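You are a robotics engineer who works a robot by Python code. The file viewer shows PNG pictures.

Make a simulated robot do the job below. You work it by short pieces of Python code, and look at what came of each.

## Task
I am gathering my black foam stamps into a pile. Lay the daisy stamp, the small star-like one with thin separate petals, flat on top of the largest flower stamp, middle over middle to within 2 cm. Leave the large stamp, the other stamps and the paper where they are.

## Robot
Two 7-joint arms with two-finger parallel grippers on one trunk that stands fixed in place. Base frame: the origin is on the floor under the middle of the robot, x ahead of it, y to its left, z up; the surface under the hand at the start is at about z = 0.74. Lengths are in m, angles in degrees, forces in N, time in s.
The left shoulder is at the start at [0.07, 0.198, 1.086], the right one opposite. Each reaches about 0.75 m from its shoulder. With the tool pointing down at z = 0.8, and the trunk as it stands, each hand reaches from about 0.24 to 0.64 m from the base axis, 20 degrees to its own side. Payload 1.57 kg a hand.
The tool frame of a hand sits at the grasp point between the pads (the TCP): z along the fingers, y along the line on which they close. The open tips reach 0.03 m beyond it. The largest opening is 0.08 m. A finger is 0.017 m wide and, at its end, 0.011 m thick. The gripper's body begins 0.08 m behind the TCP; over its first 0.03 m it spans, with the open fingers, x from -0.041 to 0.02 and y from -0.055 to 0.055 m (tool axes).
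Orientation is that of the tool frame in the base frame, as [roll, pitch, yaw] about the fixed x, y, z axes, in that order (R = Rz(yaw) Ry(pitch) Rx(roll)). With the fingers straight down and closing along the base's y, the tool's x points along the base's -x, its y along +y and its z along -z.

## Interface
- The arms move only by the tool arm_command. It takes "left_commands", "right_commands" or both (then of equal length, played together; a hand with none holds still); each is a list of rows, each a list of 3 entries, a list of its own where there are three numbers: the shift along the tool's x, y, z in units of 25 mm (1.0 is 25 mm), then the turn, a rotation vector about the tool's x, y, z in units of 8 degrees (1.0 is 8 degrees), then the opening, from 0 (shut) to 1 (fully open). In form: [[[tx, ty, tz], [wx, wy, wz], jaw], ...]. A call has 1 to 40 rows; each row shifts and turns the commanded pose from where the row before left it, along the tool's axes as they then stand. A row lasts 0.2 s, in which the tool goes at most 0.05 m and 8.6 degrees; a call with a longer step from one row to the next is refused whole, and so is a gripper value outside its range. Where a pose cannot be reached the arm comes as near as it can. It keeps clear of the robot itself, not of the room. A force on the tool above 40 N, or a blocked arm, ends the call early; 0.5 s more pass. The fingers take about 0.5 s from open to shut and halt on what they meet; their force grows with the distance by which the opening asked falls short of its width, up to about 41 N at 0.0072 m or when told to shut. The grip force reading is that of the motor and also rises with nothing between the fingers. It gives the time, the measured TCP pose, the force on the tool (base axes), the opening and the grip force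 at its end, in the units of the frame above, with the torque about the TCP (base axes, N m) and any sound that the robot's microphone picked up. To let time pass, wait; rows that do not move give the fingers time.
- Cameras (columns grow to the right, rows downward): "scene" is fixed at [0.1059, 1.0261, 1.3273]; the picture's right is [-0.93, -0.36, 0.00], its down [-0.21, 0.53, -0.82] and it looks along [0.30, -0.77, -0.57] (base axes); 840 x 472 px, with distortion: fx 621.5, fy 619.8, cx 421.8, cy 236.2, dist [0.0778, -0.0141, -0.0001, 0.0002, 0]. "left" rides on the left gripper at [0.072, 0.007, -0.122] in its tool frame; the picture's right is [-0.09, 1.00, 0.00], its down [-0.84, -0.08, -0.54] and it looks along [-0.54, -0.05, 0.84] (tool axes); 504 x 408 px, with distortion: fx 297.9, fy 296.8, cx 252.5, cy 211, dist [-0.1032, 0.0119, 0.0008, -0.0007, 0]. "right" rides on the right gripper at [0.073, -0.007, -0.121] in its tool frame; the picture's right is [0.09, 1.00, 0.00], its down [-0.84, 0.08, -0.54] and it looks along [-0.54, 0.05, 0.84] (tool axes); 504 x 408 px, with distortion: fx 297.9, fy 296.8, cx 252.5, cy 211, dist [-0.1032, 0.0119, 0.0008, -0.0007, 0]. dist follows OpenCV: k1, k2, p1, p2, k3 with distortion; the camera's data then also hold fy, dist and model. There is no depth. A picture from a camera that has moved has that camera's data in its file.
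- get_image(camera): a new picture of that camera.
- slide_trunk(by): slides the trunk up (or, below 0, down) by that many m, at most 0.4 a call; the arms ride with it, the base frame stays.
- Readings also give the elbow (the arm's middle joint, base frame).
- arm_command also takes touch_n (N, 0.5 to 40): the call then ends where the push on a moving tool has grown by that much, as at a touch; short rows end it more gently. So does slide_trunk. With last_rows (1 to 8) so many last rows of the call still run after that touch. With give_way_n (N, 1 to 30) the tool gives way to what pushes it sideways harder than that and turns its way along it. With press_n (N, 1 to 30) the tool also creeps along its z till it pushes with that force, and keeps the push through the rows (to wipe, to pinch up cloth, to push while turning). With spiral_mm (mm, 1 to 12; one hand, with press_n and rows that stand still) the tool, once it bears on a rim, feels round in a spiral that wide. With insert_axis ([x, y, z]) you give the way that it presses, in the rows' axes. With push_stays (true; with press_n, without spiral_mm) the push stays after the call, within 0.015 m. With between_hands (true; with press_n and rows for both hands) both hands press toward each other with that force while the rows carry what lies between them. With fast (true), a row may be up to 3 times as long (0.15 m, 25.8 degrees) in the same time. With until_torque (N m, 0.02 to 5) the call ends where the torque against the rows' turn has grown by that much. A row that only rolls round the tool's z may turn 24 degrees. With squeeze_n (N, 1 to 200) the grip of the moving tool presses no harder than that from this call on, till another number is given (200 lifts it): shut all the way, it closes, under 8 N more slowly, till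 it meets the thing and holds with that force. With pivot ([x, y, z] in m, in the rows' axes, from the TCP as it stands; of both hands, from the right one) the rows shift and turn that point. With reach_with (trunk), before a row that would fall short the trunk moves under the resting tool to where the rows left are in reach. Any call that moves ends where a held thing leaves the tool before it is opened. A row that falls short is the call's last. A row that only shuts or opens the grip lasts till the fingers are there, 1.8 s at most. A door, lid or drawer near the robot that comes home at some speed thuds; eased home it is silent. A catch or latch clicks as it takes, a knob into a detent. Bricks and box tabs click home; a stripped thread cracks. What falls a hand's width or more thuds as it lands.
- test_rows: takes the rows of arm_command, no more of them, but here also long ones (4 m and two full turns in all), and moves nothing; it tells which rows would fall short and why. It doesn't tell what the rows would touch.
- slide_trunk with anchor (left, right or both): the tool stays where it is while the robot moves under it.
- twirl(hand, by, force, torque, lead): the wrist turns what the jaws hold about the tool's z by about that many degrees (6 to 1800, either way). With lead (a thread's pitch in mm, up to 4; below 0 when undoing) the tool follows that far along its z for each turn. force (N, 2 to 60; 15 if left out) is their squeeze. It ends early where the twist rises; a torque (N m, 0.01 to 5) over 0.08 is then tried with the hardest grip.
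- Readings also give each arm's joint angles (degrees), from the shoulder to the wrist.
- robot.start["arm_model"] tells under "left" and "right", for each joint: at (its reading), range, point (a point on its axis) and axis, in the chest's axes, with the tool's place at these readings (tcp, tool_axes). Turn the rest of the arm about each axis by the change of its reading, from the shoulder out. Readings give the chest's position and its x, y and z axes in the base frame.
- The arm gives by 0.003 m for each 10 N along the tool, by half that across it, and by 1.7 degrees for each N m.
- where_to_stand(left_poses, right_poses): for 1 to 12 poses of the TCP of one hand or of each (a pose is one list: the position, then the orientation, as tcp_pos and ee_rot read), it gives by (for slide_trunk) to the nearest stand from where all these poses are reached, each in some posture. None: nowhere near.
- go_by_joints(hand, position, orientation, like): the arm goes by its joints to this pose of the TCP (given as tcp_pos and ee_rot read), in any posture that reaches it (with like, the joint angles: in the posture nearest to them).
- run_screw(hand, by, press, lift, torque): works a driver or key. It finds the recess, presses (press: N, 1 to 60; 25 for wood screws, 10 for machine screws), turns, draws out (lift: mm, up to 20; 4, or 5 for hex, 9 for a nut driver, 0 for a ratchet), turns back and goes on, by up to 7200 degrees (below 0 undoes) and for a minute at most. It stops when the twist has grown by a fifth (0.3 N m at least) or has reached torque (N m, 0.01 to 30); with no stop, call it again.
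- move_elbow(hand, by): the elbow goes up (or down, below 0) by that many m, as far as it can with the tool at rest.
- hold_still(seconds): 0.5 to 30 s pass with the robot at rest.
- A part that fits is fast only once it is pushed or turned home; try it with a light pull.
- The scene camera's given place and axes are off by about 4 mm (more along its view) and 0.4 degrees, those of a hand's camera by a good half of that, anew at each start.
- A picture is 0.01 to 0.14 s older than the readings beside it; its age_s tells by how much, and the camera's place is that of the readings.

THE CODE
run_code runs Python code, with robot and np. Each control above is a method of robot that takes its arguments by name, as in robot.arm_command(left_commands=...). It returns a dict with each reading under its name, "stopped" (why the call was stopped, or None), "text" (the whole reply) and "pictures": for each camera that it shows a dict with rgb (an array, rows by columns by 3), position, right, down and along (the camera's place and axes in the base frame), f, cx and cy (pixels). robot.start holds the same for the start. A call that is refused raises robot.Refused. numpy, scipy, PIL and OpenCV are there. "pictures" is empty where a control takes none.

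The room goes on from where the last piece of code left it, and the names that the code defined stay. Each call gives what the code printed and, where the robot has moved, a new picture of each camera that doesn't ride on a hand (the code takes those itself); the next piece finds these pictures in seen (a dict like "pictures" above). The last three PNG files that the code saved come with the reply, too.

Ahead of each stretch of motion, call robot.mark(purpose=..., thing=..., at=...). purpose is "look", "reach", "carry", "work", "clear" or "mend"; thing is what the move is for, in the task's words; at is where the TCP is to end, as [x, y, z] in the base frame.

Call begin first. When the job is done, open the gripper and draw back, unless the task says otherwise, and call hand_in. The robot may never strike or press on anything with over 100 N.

Request:
begin()

```text
The code runs in /workdir/runs/start0.
clock: 0.0
left_tcp_pos: [0.177, 0.5189, 0.9889]
left_ee_rot: [-179.9, -0.1, 179.9]
left_force: [-0.9, -0.1, 0.3]
left_moment: [0.0, -0.01, 0.02]
left_gripper_width: 0.0798
left_finger_force: 0.1
left_joint angles: [117.8, 3.9, 75.1, 121.3, 60.1, 85.7, 52.1]
left_elbow: [0.286, 0.2406, 1.2077]
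right_tcp_pos: [0.4245, 0.04, 0.9787]
right_ee_rot: [-179.9, -0.1, 180.0]
right_force: [-0.9, -0.5, 0.2]
right_moment: [-0.03, 0.01, 0.0]
right_gripper_width: 0.0802
right_finger_force: 0.0
right_joint angles: [83.8, 9.4, -64.5, 97.9, 86.8, -115.0, 86.3]
right_elbow: [0.3182, -0.2142, 1.071]
trunk travel left (down, up): [-0.659, 0.281]
chest position: [0.0019, 0.0014, 1.0861]
chest axes: [[1.0, 0.0004, -0.0023], [-0.0004, 1.0, -0.0013], [0.0023, 0.0013, 1.0]]
at 0 s; pictures: scene
```

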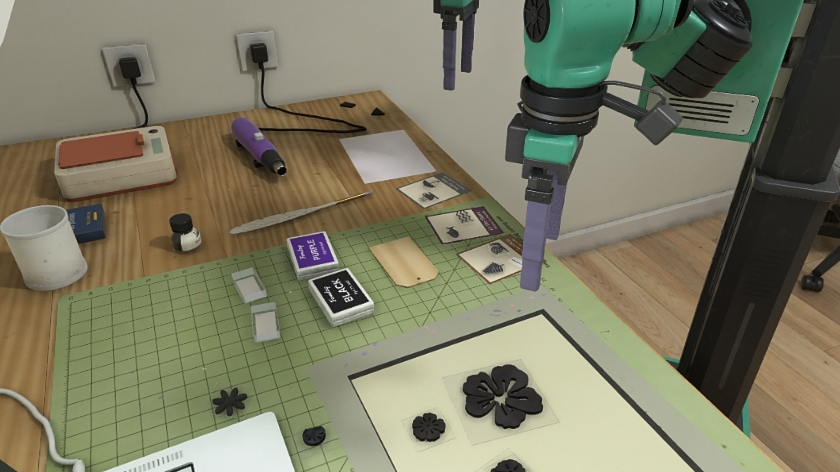

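```python
from PIL import Image
import cv2
print(robot.start.keys())
print(robot.start['arm_model'])
pics={}
for c in ['scene','left','right']:
    r=robot.get_image(camera=c)
    p=r['pictures'][c]; pics[c]=p
    print(c,{k:v for k,v in p.items() if k!='rgb'})
im=Image.fromarray(pics['scene']['rgb'])
im.crop((180,330,600,472)).resize((1680,568),Image.LANCZOS).save('a.png')
Image.fromarray(pics['left']['rgb']).resize((1008,816),Image.LANCZOS).save('l.png')
Image.fromarray(pics['right']['rgb']).resize((1008,816),Image.LANCZOS).save('r.png')
```

```text
dict_keys(['stopped', 'text', 'clock', 'left_tcp_pos', 'left_ee_rot', 'left_force', 'left_moment', 'left_gripper_width', 'left_finger_force', 'left_joint angles', 'left_elbow', 'right_tcp_pos', 'right_ee_rot', 'right_force', 'right_moment', 'right_gripper_width', 'right_finger_force', 'right_joint angles', 'right_elbow', 'trunk travel left (down, up)', 'chest position', 'chest axes', 'pictures', 'arm_model'])
{'left': {'at': [117.82, 3.94, 75.08, 121.31, 60.05, 85.73, 52.1], 'range': [[-66.0, 170.0], [-23.0, 147.0], [-147.0, 147.0], [2.0, 144.0], [-164.0, 164.0], [-115.0, 115.0], [-172.0, 172.0]], 'point': [[0.0675, 0.1321, 0.0006], [0.0675, 0.197, 0.0007], [0.1335, 0.2021, 0.0358], [0.2827, 0.2408, 0.123], [0.2452, 0.3282, 0.1302], [0.1721, 0.5162, 0.1161], [0.1723, 0.5164, 0.0611]], 'axis': [[0.0, -1.0, -0.0013], [-0.4687, -0.0011, 0.8834], [-0.8813, -0.068, -0.4677], [-0.4373, -0.258, 0.8615], [0.6111, -0.788, 0.0743], [-0.79, -0.6131, -0.0051], [-0.0039, -0.0032, 1.0]], 'slides': [False, False, False, False, False, False, False], 'tcp': [0.1729, 0.5169, -0.0939], 'tool_axes': [[-1.0, 0.0015, -0.0039], [0.0015, 1.0, 0.0032], [0.0039, 0.0032, -1.0]]}, 'right': {'at': [83.81, 9.43, -64.5, 97.87, 86.83, -114.99, 86.32], 'range':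 [[-66.0, 170.0], [-23.0, 147.0], [-147.0, 147.0], [2.0, 144.0], [-164.0, 164.0], [-115.0, 115.0], [-172.0, 172.0]], 'point': [[0.0675, -0.1349, 0.0003], [0.0675, -0.1998, 0.0002], [0.141, -0.212, -0.0076], [0.3179, -0.2159, -0.0143], [0.3508, -0.1346, 0.0231], [0.419, 0.037, 0.1055], [0.4192, 0.0371, 0.0505]], 'axis': [[0.0, -1.0, -0.0013], [-0.1055, 0.0013, -0.9944], [0.981, -0.1638, -0.1043], [0.025, -0.4259, 0.9044], [0.0564, 0.9039, 0.4241], [0.998, -0.0639, 0.0035], [0.0036, 0.0015, -1.0]], 'slides': [False, False, False, False, False, False, False], 'tcp': [0.4198, 0.0373, -0.1045], 'tool_axes': [[-1.0, -0.0004, -0.0036], [-0.0004, 1.0, 0.0015], [0.0036, 0.0015, -1.0]]}}
scene {'position': array([0.1059, 1.0261, 1.3273]), 'right': array([-0.932 , -0.3625,  0.    ]), 'down': array([-0.2051,  0.5273, -0.8245]), 'along': array([ 0.2989, -0.7685, -0.5658]), 'f': 621.5, 'cx': 421.8, 'cy': 236.2, 'fy': 619.8, 'dist': array([ 0.0778, -0.0141, -0.0001,  0.0002,  0.    ]), 'model': 'radial', 'age_s': 0.138}
left {'position': array([0.1056, 0.5257, 1.1115]), 'right': array([9.270e-02, 9.957e-01, 9.000e-04]), 'down': array([ 0.8364, -0.0783,  0.5425]), 'along': array([ 0.5401, -0.0494, -0.8401]), 'f': 297.9, 'cx': 252.5, 'cy': 211.0, 'fy': 296.8, 'dist': array([-0.1032,  0.0119,  0.0008, -0.0007,  0.    ]), 'model': 'radial', 'age_s': 0.113}
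right {'position': array([0.3512, 0.0335, 1.1001]), 'right': array([-0.0944,  0.9955, -0.0013]), 'down': array([0.8378, 0.0802, 0.54  ]), 'along': array([ 0.5377,  0.0499, -0.8416]), 'f': 297.9, 'cx': 252.5, 'cy': 211.0, 'fy': 296.8, 'dist': array([-0.1032,  0.0119,  0.0008, -0.0007,  0.    ]), 'model': 'radial', 'age_s': 0.123}
at 0 s; pictures: a.png, l.png, r.png
```

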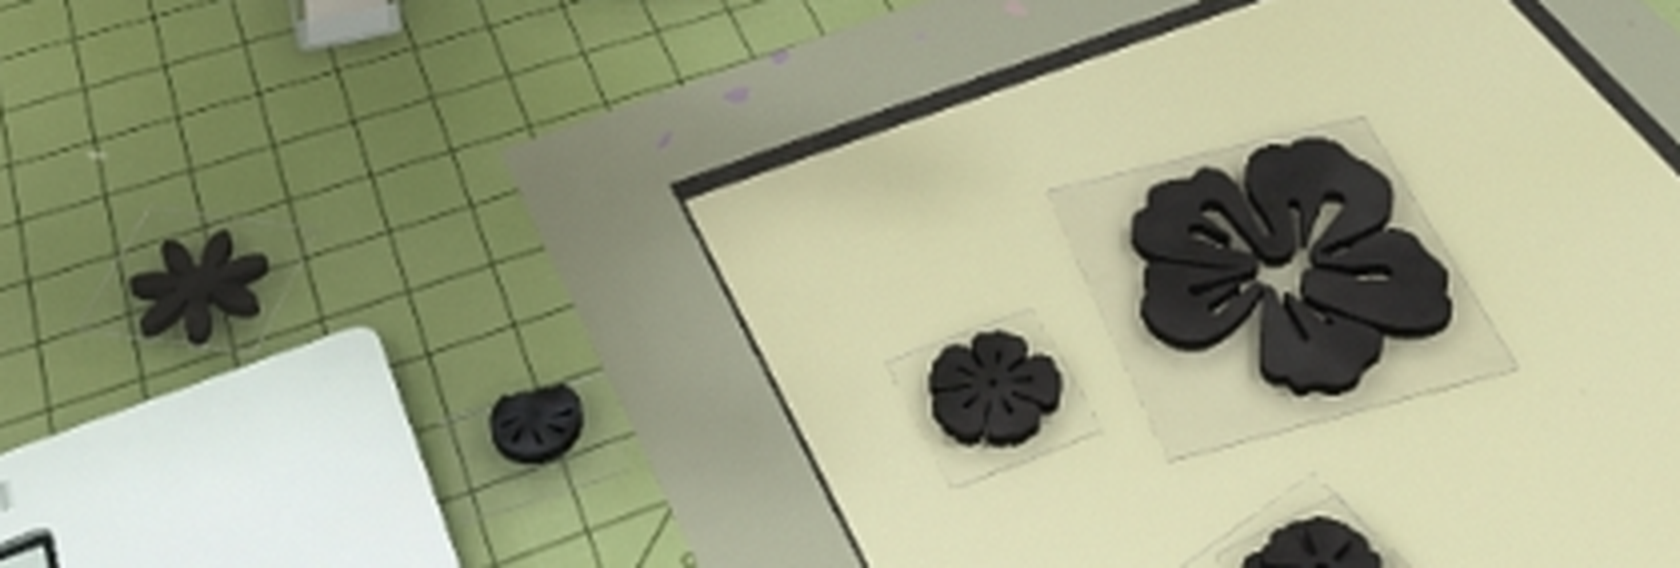

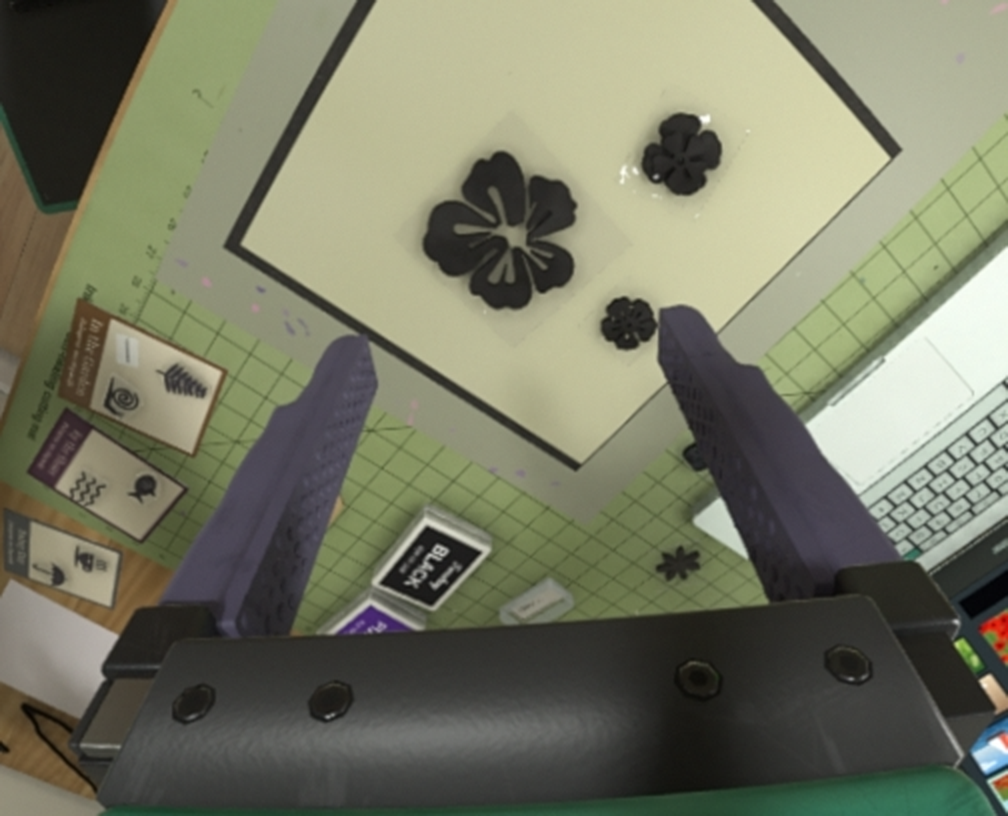

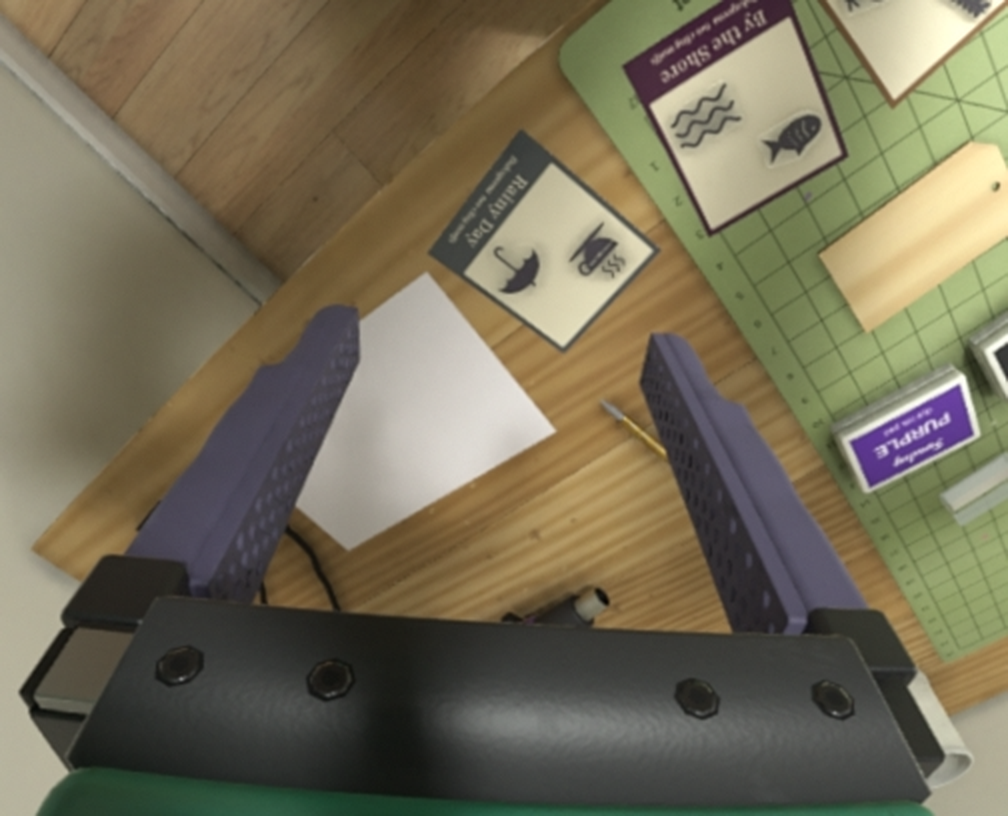

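```python
def ray(p,u,v):
    K=np.array([[p['f'],0,p['cx']],[0,p['fy'],p['cy']],[0,0,1]])
    x=cv2.undistortPoints(np.array([[[u,v]]],float),K,np.array(p['dist']))[0,0]
    d=p['right']*x[0]+p['down']*x[1]+p['along']
    return np.array(p['position']),d/np.linalg.norm(d)
def onz(p,u,v,z):
    o,d=ray(p,u,v); return o+d*(z-o[2])/d[2]
def proj(p,X):
    X=np.atleast_2d(X)-p['position']
    c=np.stack([X@p['right'],X@p['down'],X@p['along']],1)
    K=np.array([[p['f'],0,p['cx']],[0,p['fy'],p['cy']],[0,0,1]])
    return cv2.projectPoints(c,np.zeros(3),np.zeros(3),K,np.array(p['dist']))[0][:,0]
def tri(rs):
    A=np.zeros((3,3));b=np.zeros(3)
    for o,d in rs:
        M=np.eye(3)-np.outer(d,d);A+=M;b+=M@o
    X=np.linalg.solve(A,b)
    return X,[np.linalg.norm(np.cross(X-o,d)) for o,d in rs]
S,L=pics['scene'],pics['left']
for n,s,l in [('daisy',(229.3,401),(339,281.2)),('large',(500.3,398),(256,118)),('small',(428,425.2),(314,161)),('corner',(347.5,376),(289.2,235)),('corner2',(544.5,309.5),(111.5,122.5))]:
    print(n,tri([ray(S,*s),ray(L,*l)]),onz(S,*s,0.745),onz(L,*l,0.745))
def ortho(p,c,half,z,n=800):
    xs=np.linspace(half,-half,n)
    X,Y=np.meshgrid(c[0]+xs,c[1]+xs,indexing='ij')  # up = +x, left = +y
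    P=np.stack([X.ravel(),Y.ravel(),np.full(X.size,z)],1)
    uv=proj(p,P).astype(np.float32).reshape(n,n,2)
    return cv2.remap(p['rgb'],uv[...,0],uv[...,1],cv2.INTER_CUBIC)
d0=onz(S,229.3,401,0.745)
acc=np.mean([robot.get_image(camera='scene')['pictures']['scene']['rgb'].astype(float) for i in range(6)],0)
S2=dict(S);S2['rgb']=acc.astype(np.uint8)
Image.fromarray(ortho(S2,d0,0.1,0.745)).save('a.png')
Image.fromarray(S2['rgb']).crop((190,365,280,435)).resize((1260,980),Image.BICUBIC).save('b.png')
Image.fromarray(ortho(S2,(0.4,0.45),0.35,0.745,1000)).save('c.png')
```

```text
daisy (array([0.49915413, 0.64129737, 0.74751848]), [np.float64(0.00028252552339769145), np.float64(0.00028252552339765854)]) [0.5005384  0.63983141 0.745     ] [0.50227805 0.64207541 0.745     ]
large (array([0.20341659, 0.52133204, 0.74681766]), [np.float64(0.0016700927342836434), np.float64(0.0016700927342835933)]) [0.20204549 0.52033587 0.745     ] [0.20563125 0.52110236 0.745     ]
small (array([0.26735862, 0.59217565, 0.74962032]), [np.float64(0.00024593611741404397), np.float64(0.00024593611741414913)]) [0.26839796 0.58881619 0.745     ] [0.26969296 0.59300071 0.745     ]
corner (array([0.38779258, 0.55663301, 0.74736983]), [np.float64(0.000902397845825584), np.float64(0.0009023978458254877)]) [0.38798881 0.55537018 0.745     ] [0.39074191 0.55664781 0.745     ]
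corner2 (array([0.18932503, 0.3390806 , 0.74279236]), [np.float64(0.0027814692174271466), np.float64(0.0027814692174270767)]) [0.18627572 0.3430065  0.745     ] [0.19162999 0.3394068  0.745     ]
at 0 s; pictures: a.png, b.png, c.png
```

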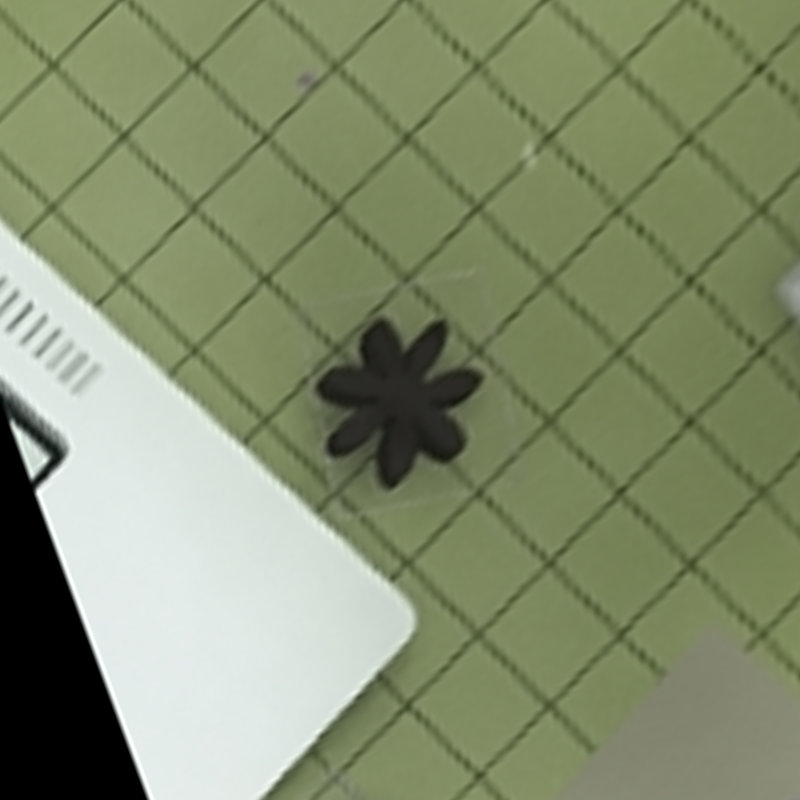

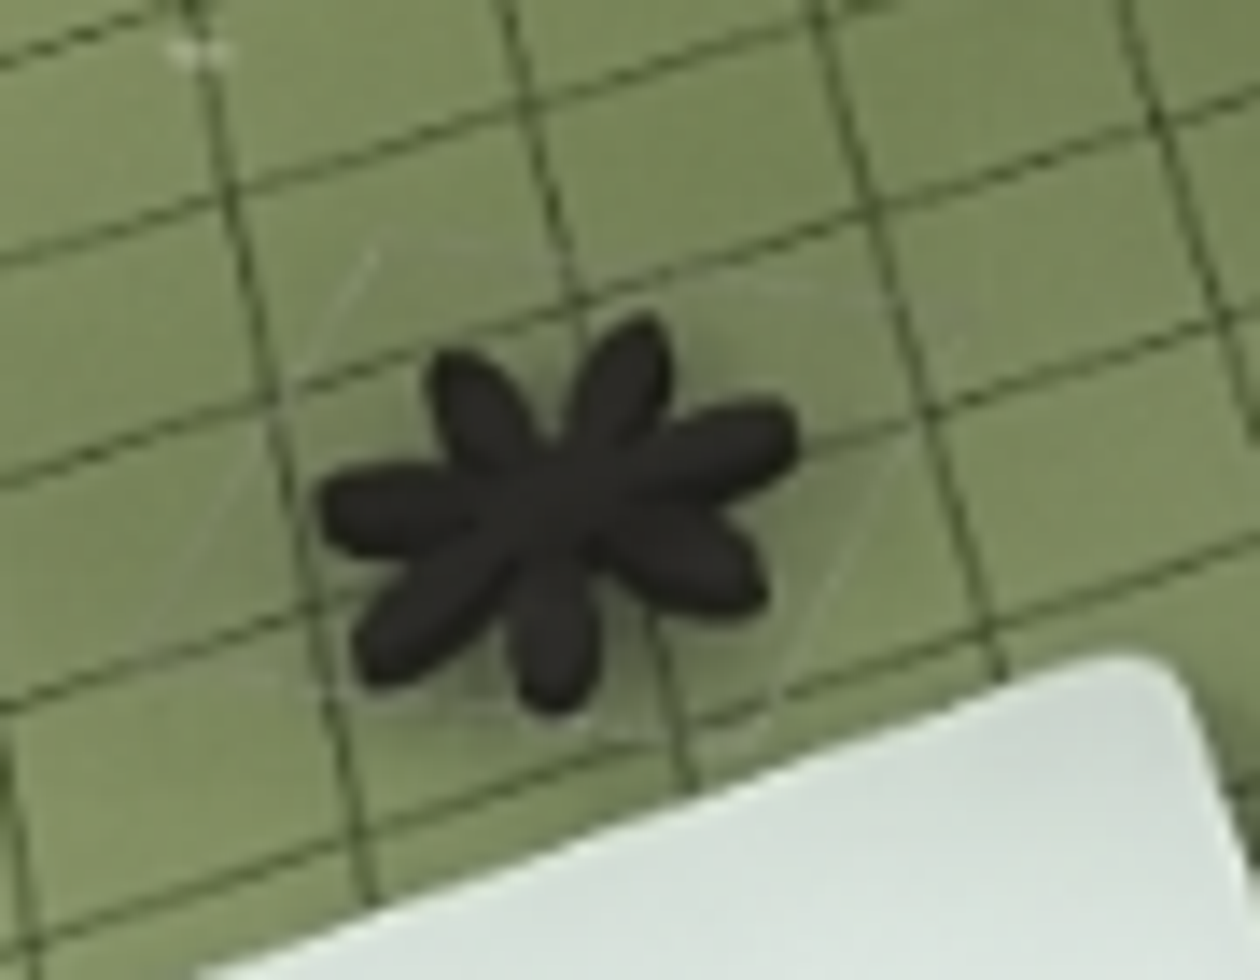

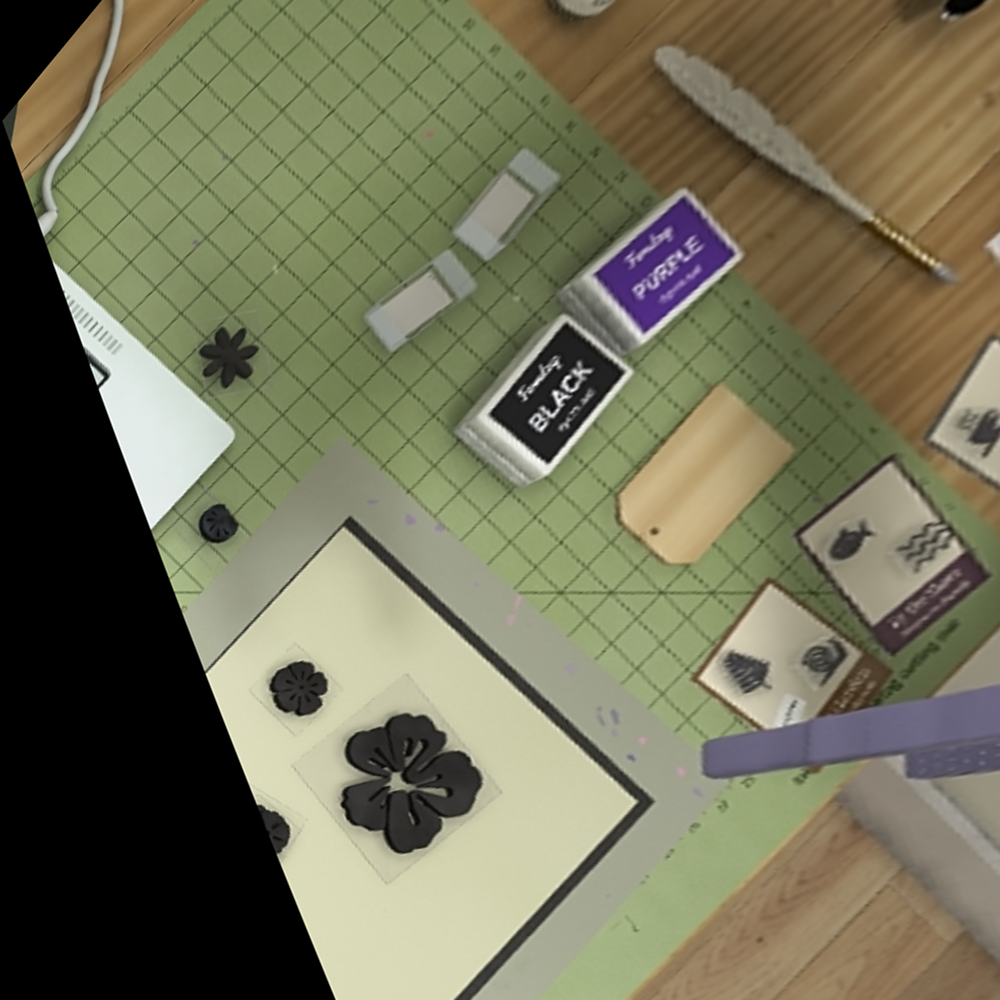

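```python
from scipy.spatial.transform import Rotation as Ro, Slerp
def Rtool(az,tilt):
    a=np.radians(az);t=np.radians(tilt)
    rad=np.array([np.cos(a),np.sin(a),0]);up=np.array([0,0,1.])
    z=np.sin(t)*rad-np.cos(t)*up
    y=np.array([-np.sin(a),np.cos(a),0])
    return np.stack([np.cross(y,z),y,z],1)
def eul(R): return Ro.from_matrix(R).as_euler('xyz',degrees=True)
def cur(r): return np.array(r['left_tcp_pos']),Ro.from_euler('xyz',r['left_ee_rot'],degrees=True).as_matrix()
def rows_from(p0,R0,poses):
    rows=[]
    for p,R,j in poses:
        t=R0.T@(p-p0)/0.025; w=Ro.from_matrix(R0.T@R).as_rotvec(degrees=True)/8
        rows.append([t.tolist(),w.tolist(),float(j)]);p0,R0=p,R
    return rows
p0,R0=cur(robot.start)
D=np.array([0.4995,0.6412,0.744])
for tilt in [0,10,15,18,20,22,25,30]:
    R=Rtool(46,tilt); p=D-R[:,2]*0.03-R[:,0]*0.0085*(tilt>0)
    w=robot.where_to_stand(left_poses=[list(p)+list(eul(R))])
    t=robot.test_rows(left_commands=rows_from(p0,R0,[(p+[0,0,0.06],R,0.8),(p,R,0.8)]))
    print(tilt,p.round(3),w['text'],'|',t['text'])
```

```text
0 [0.5   0.641 0.774] by: None | left hand would fall short: row 1, 2 (row 1: the arm is stretched; short by 0.082 m and 10.0 degrees; no clear posture reaches the last pose from here; with reach_with the robot looks for a place from which the rows are in reach)
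10 [0.502 0.643 0.775] by: None | left hand would fall short: row 1, 2 (row 1: the arm is stretched; short by 0.047 m and 6.0 degrees; no clear posture reaches the last pose from here; it does with the tool turned by [22.0, -21.0, 0.0] degrees about the base axes; with reach_with the robot looks for a place from which the rows are in reach)
15 [0.5   0.642 0.775] by: None | left hand would fall short: row 1, 2 (row 1: the arm is stretched; short by 0.021 m and 3.0 degrees; no clear posture reaches the last pose from here; it does with the tool turned by [22.0, -21.0, 0.0] degrees about the base axes; with reach_with the robot looks for a place from which the rows are in reach)
18 [0.499 0.64  0.775] by: None | left hand would fall short: row 1, 2 (row 1: the arm is stretched; short by 0.004 m and 0.0 degrees; the last pose is in reach with the trunk moved by -0.1 m; with reach_with the robot looks for a place from which the rows are in reach)
20 [0.498 0.64  0.775] by: None | left hand would fall short: row 2 (row 2: the arm is stretched; short by 0.016 m and 0.0 degrees; the last pose is in reach with the trunk moved by -0.05 m; with reach_with the robot looks for a place from which the rows are in reach)
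22 [0.497 0.639 0.775] by: None | every row is in reach
25 [0.496 0.638 0.775] by: None | every row is in reach
30 [0.494 0.636 0.774] by: -0.1 | every row is in reach
at 0 s; pictures: scene
```

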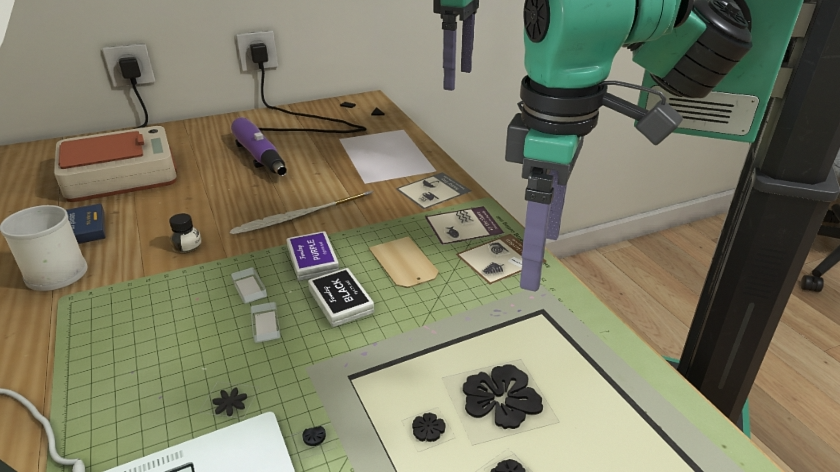

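```python
im=Image.fromarray(S2['rgb'])
a=im.crop((500,190,580,300)).resize((640,880),Image.BICUBIC);b=im.crop((420,0,500,110)).resize((640,880),Image.BICUBIC)
c=Image.new('RGB',(1280,880));c.paste(a,(0,0));c.paste(b,(640,0));c.save('a.png')
def avgpic(cam,n=5):
    ps=[robot.get_image(camera=cam)['pictures'][cam] for i in range(n)]
    p=dict(ps[-1]);p['rgb']=np.mean([q['rgb'].astype(float) for q in ps],0).round().astype(np.uint8);return p
L0=avgpic('left')
Image.fromarray(ortho(L0,(0.42,0.65),0.3,0.745,1000)).save('c.png')
print('laptop corner',tri([ray(S,273,412),ray(L,346.5,260)]))
print('hinge',onz(L,472,297,0.76),onz(L,503,272,0.76))
def smooth(p0,R0,j0,p1,R1,j1,n,via=None):
    sl=Slerp([0,1],Ro.from_matrix([R0,R1]));out=[]
    for i in range(1,n+1):
        u=i/n;s=0.5-0.5*np.cos(np.pi*u)
        if via is None:p=p0+(p1-p0)*s
        elif len(via)==1:p=(1-s)**2*p0+2*s*(1-s)*via[0]+s*s*p1
        else:p=(1-s)**3*p0+3*s*(1-s)**2*via[0]+3*s*s*(1-s)*via[1]+s**3*p1
        out.append((p,sl(s).as_matrix(),j0+(j1-j0)*s))
    return out
Rg=Rtool(38.5,26); pg=D-Rg[:,2]*0.03-Rg[:,0]*0.0085
pre=pg-Rg[:,2]*0.045
path=smooth(p0,R0,1,pre,Rg,0.72,13,via=[pre-Rg[:,2]*0.10])
print(pre,robot.test_rows(left_commands=rows_from(p0,R0,path+[(pg,Rg,0.7),(pg-[0,0,0.006],Rg,0.7)]))['text'])
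B=np.array([0.2034,0.5213,0.75])
for az in [38.5,50,60]:
    Rp=Rtool(az,26);pp=B-Rp[:,2]*0.03-Rp[:,0]*0.0085
    path2=smooth(pg,Rg,0,pp,Rp,0,14,via=[pg+[0,0,0.08],pp+[0,0,0.08]])
    print(az,robot.test_rows(left_commands=rows_from(p0,R0,path+[(pg,Rg,0.7)]+path2))['text'])
print([round(np.linalg.norm(r[0])*0.025,3) for r in rows_from(p0,R0,path)])
```

```text
laptop corner (array([0.43570595, 0.6455714 , 0.76107328]), [np.float64(0.0014090026419274003), np.float64(0.0014090026419274586)])
hinge [0.56318348 0.90027652 0.76      ] [0.50318047 0.9405507  0.76      ]
[0.47974847 0.62548892 0.81513571] every row is in reach
38.5 every row is in reach
50 every row is in reach
60 every row is in reach
[np.float64(0.008), np.float64(0.024), np.float64(0.037), np.float64(0.046), np.float64(0.049), np.float64(0.049), np.float64(0.044), np.float64(0.037), np.float64(0.029), np.float64(0.022), np.float64(0.015), np.float64(0.009), np.float64(0.003)]
at 0 s; pictures: scene, a.png, c.png
```

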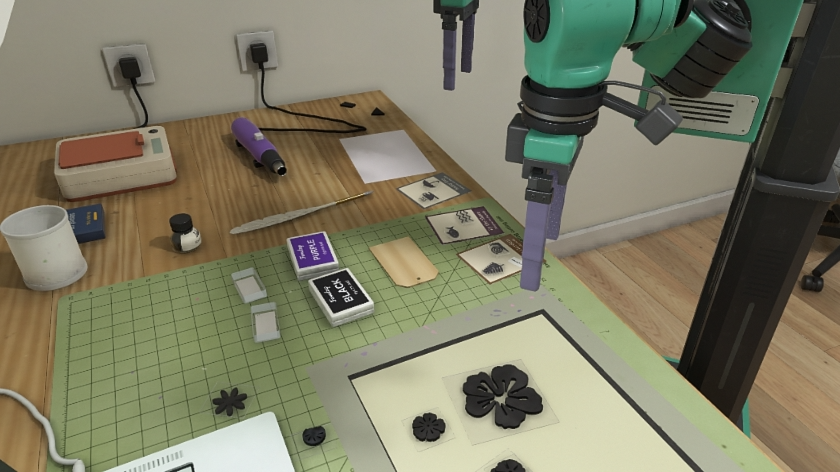

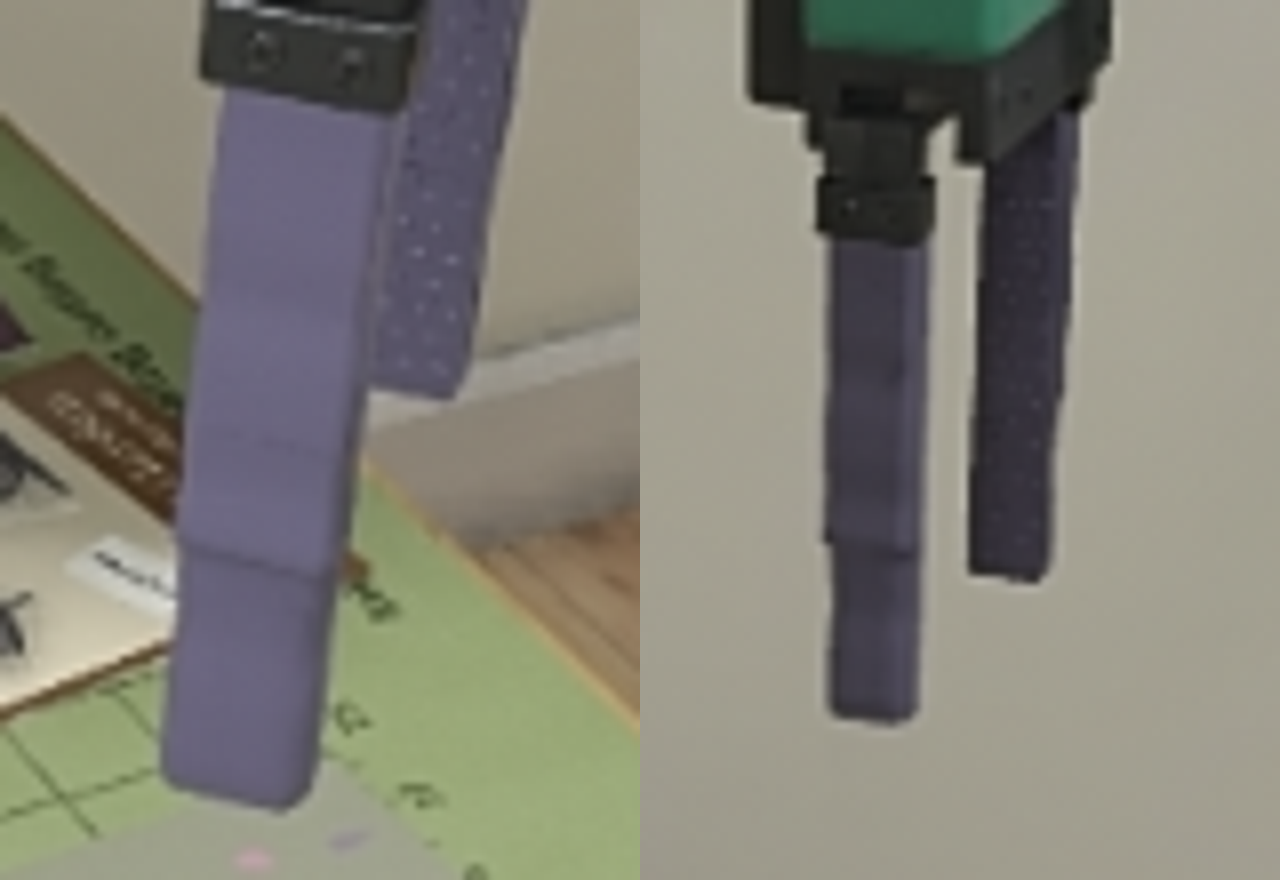

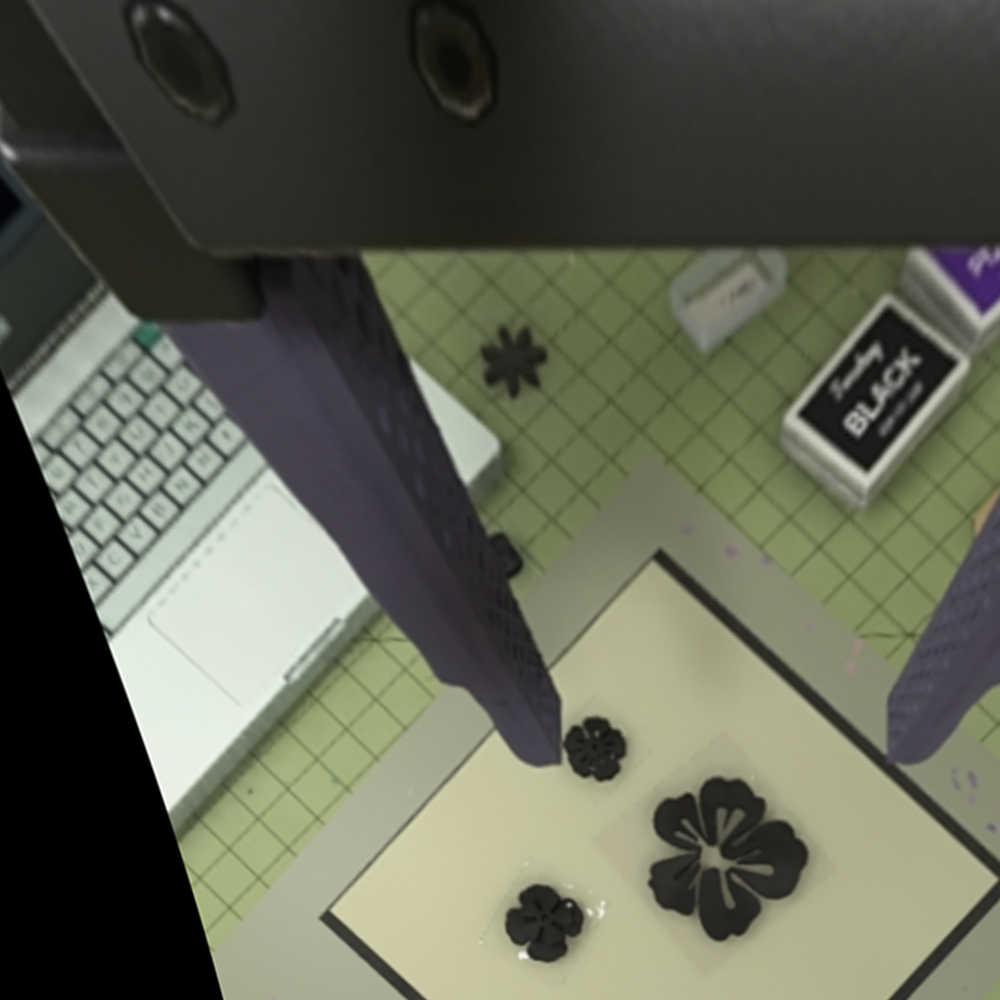

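```python
path=smooth(p0,R0,1,pre,Rg,0.72,14,via=[pre-Rg[:,2]*0.10])
robot.mark(purpose='reach',thing='daisy stamp',at=pre.tolist())
r=robot.arm_command(left_commands=rows_from(p0,R0,path))
print(r['text'])
cmd=(pre.copy(),Rg.copy())
L1=avgpic('left');S1=avgpic('scene')
Image.fromarray(L1['rgb']).resize((1260,1020),Image.BICUBIC).save('l.png')
Image.fromarray(np.hstack([ortho(L1,D,0.06,0.747,720),ortho(S2,D,0.06,0.747,720)])).save('a.png')
```

```text
clock: 3.9
left_tcp_pos: [0.4808, 0.6259, 0.819]
left_ee_rot: [179.9, 26.2, -141.4]
left_force: [0.4, -0.9, -0.4]
left_moment: [-0.02, 0.02, 0.0]
left_gripper_width: 0.0592
left_finger_force: 0.2
left_joint angles: [91.8, 17.3, 112.1, 69.7, 103.8, 53.1, 122.1]
left_elbow: [0.3001, 0.297, 1.0824]
right_tcp_pos: [0.4243, 0.0396, 0.9786]
right_ee_rot: [-179.9, -0.1, 180.0]
right_force: [-1.0, -0.2, 0.3]
right_moment: [-0.01, -0.02, -0.03]
right_gripper_width: 0.0802
right_finger_force: 0.1
right_joint angles: [83.9, 9.4, -64.4, 97.8, 86.9, -115.1, 86.3]
right_elbow: [0.3209, -0.2161, 1.0706]
left joints allow a turn about the tool's z of: [320.0, -50.0]
trunk travel left (down, up): [-0.659, 0.281]
chest position: [0.0029, 0.0014, 1.0857]
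chest axes: [[1.0, 0.0, -0.0029], [0.0, 1.0, -0.0015], [0.0029, 0.0015, 1.0]]
at 4 s; pictures: scene, l.png, a.png
```

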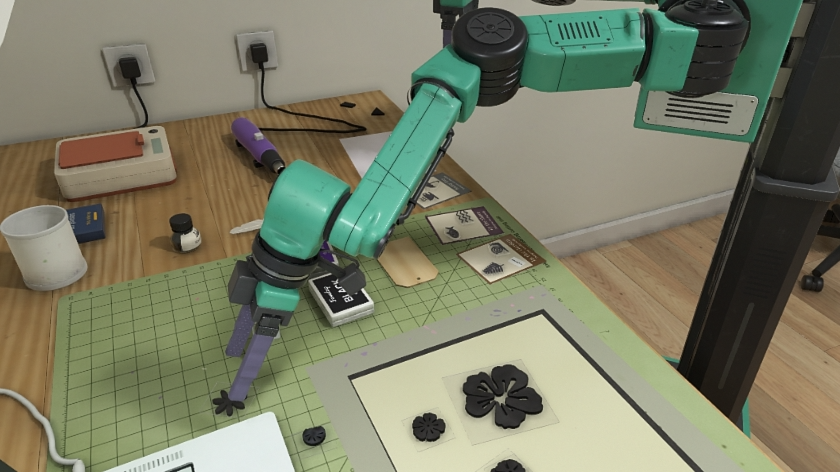

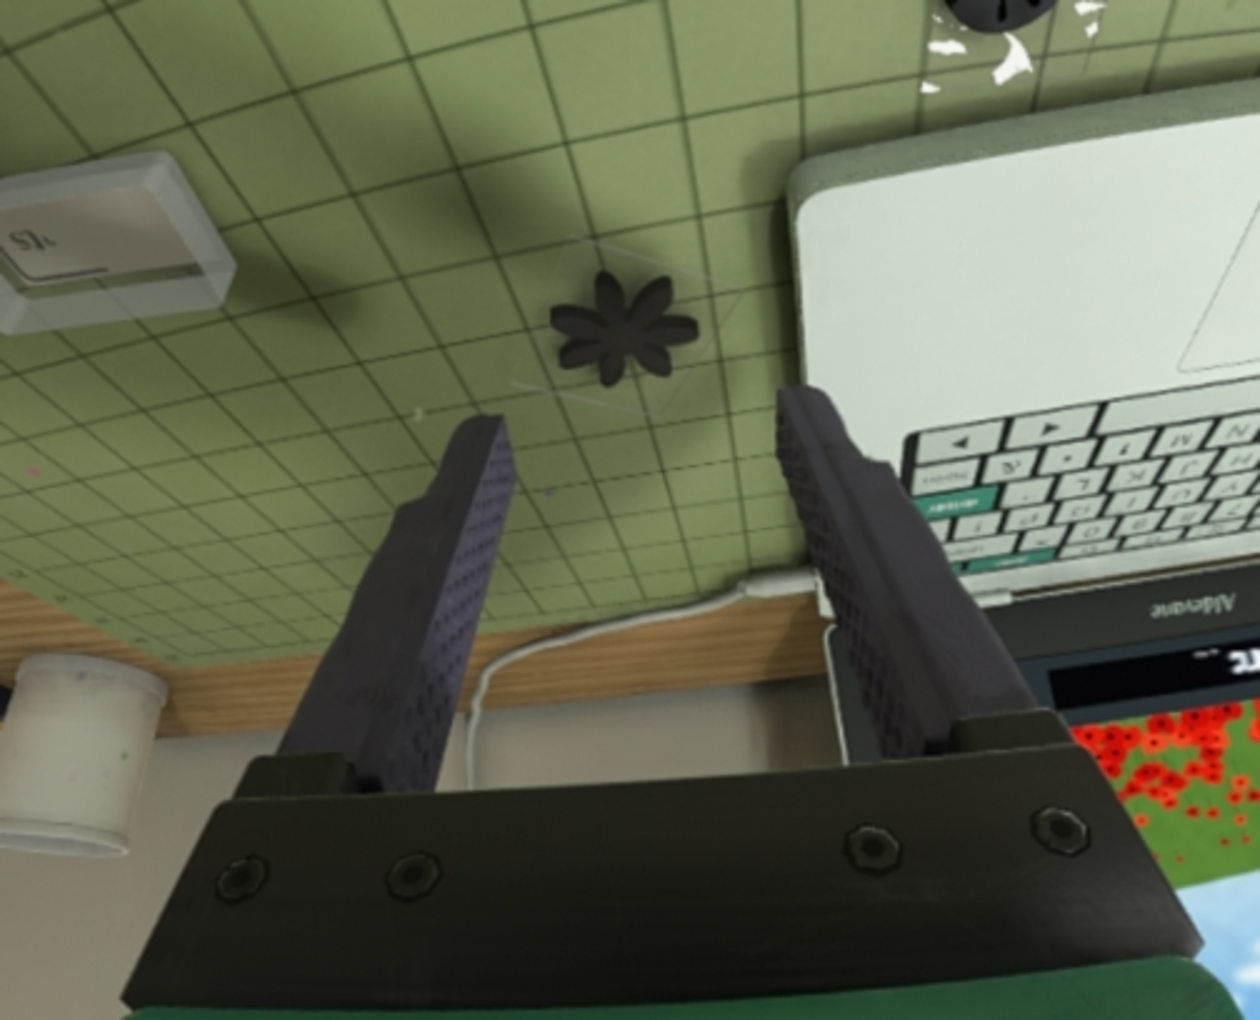

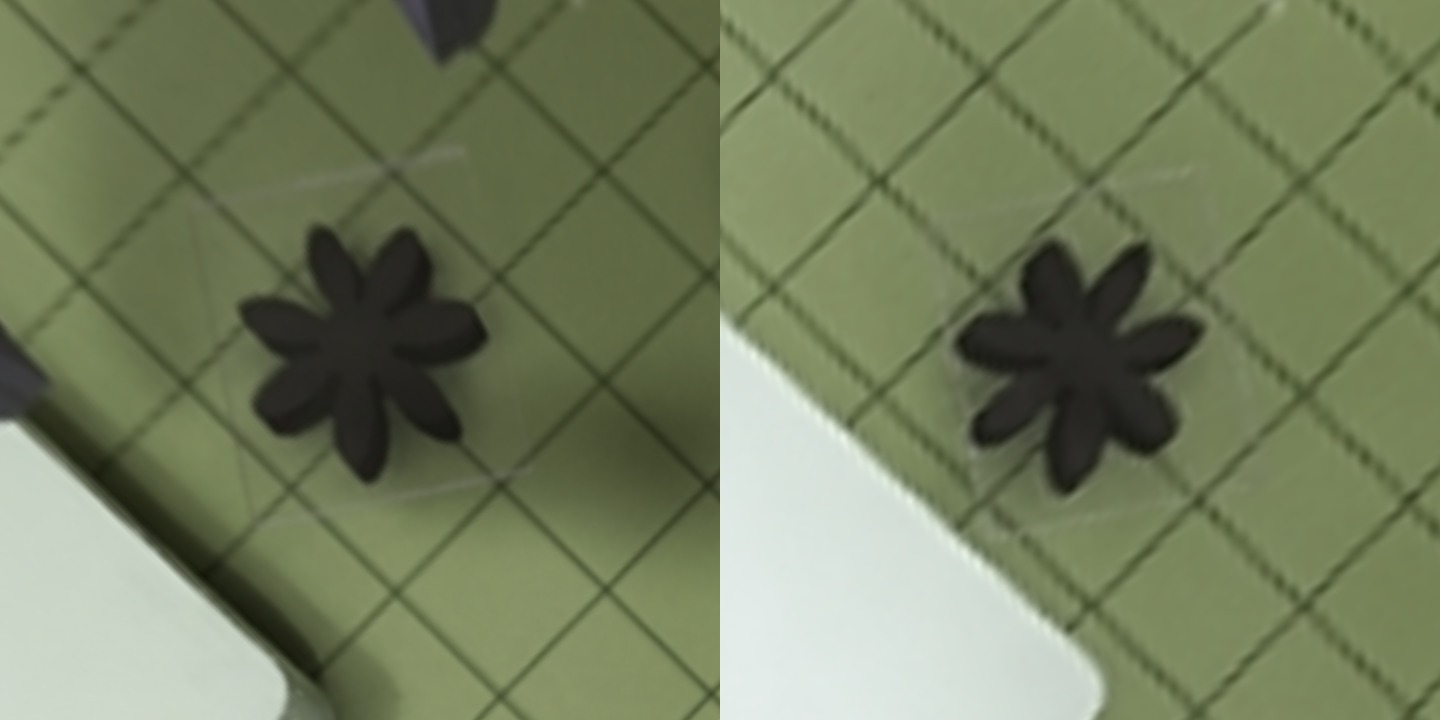

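```python
pm,Rm=cur(r)
print({k:v for k,v in L1.items() if k!='rgb'})
w=r['left_gripper_width']
tips=np.array([pm+Rm@np.array([sx*0.0085,sy*w/2,0.03]) for sy in(-1,1) for sx in (1,-1)])
print(tips.round(4)); uv=proj(L1,tips);print(uv.round(1), proj(S1,tips).round(1))
k=8;x0,y0=175,80
im=np.array(Image.fromarray(L1['rgb']).crop((x0,y0,x0+170,y0+130)).resize((170*k,130*k),Image.BICUBIC))
im=(255*(im/255.)**0.6).astype(np.uint8)
for u,v in uv: cv2.circle(im,(int((u+.5-x0)*k),int((v+.5-y0)*k)),4,(255,0,0),-1)
Image.fromarray(im).save('l.png')
k=10;x0,y0=195,320
im=np.array(Image.fromarray(S1['rgb']).crop((x0,y0,x0+90,y0+105)).resize((90*k,105*k),Image.BICUBIC))
for u,v in proj(S1,tips): cv2.circle(im,(int((u+.5-x0)*k),int((v+.5-y0)*k)),4,(255,0,0),-1)
Image.fromarray(im).save('b.png')
def o2w(c,half,n,col,row,z): return np.array([c[0]+half-row*2*half/(n-1),c[1]+half-col*2*half/(n-1),z])
for a,b in [((393,174),(1088-720,186)),((604,382),(1303-720,388)),((396,592),(1091-720,605)),((606,590),(1302-720,602)),((356,343),(1084-720,358))]:
    A=o2w(D,.06,720,*a,.747);Bq=o2w(D,.06,720,*b,.747)
    print(tri([ray(L1,*proj(L1,A)[0]),ray(S2,*proj(S2,Bq)[0])]))
```

```text
{'position': array([0.3836, 0.5574, 0.8961]), 'right': array([-0.5568,  0.8296,  0.0416]), 'down': array([0.4492, 0.2586, 0.8552]), 'along': array([ 0.6987,  0.4949, -0.5167]), 'f': 297.9, 'cx': 252.5, 'cy': 211.0, 'fy': 296.8, 'dist': array([-0.1032,  0.0119,  0.0008, -0.0007,  0.    ]), 'model': 'radial', 'age_s': 0.125}
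[[0.5036 0.6063 0.7883]
 [0.5156 0.6158 0.7958]
 [0.4667 0.6526 0.7884]
 [0.4786 0.6621 0.7959]]
[[196.9 164.9]
 [202.4 191.5]
 [304.4 155.7]
 [304.5 183.3]] [[238.2 354.7]
 [223.7 353.1]
 [241.5 391.4]
 [226.1 390.1]]
(array([0.53202022, 0.63704076, 0.74391616]), [np.float64(0.0010574890204851598), np.float64(0.0010574890204852435)])
(array([0.49751044, 0.60126834, 0.74381002]), [np.float64(0.0005005538699000106), np.float64(0.0005005538699002811)])
(array([0.46160921, 0.63668161, 0.74350013]), [np.float64(0.0007951585431529284), np.float64(0.0007951585431530373)])
(array([0.46222345, 0.60101441, 0.74315515]), [np.float64(0.0007114667189959114), np.float64(0.0007114667189959796)])
(array([0.50002349, 0.64081051, 0.74829706]), [np.float64(0.0009330791837532301), np.float64(0.0009330791837531691)])
at 4 s; pictures: l.png, b.png
```

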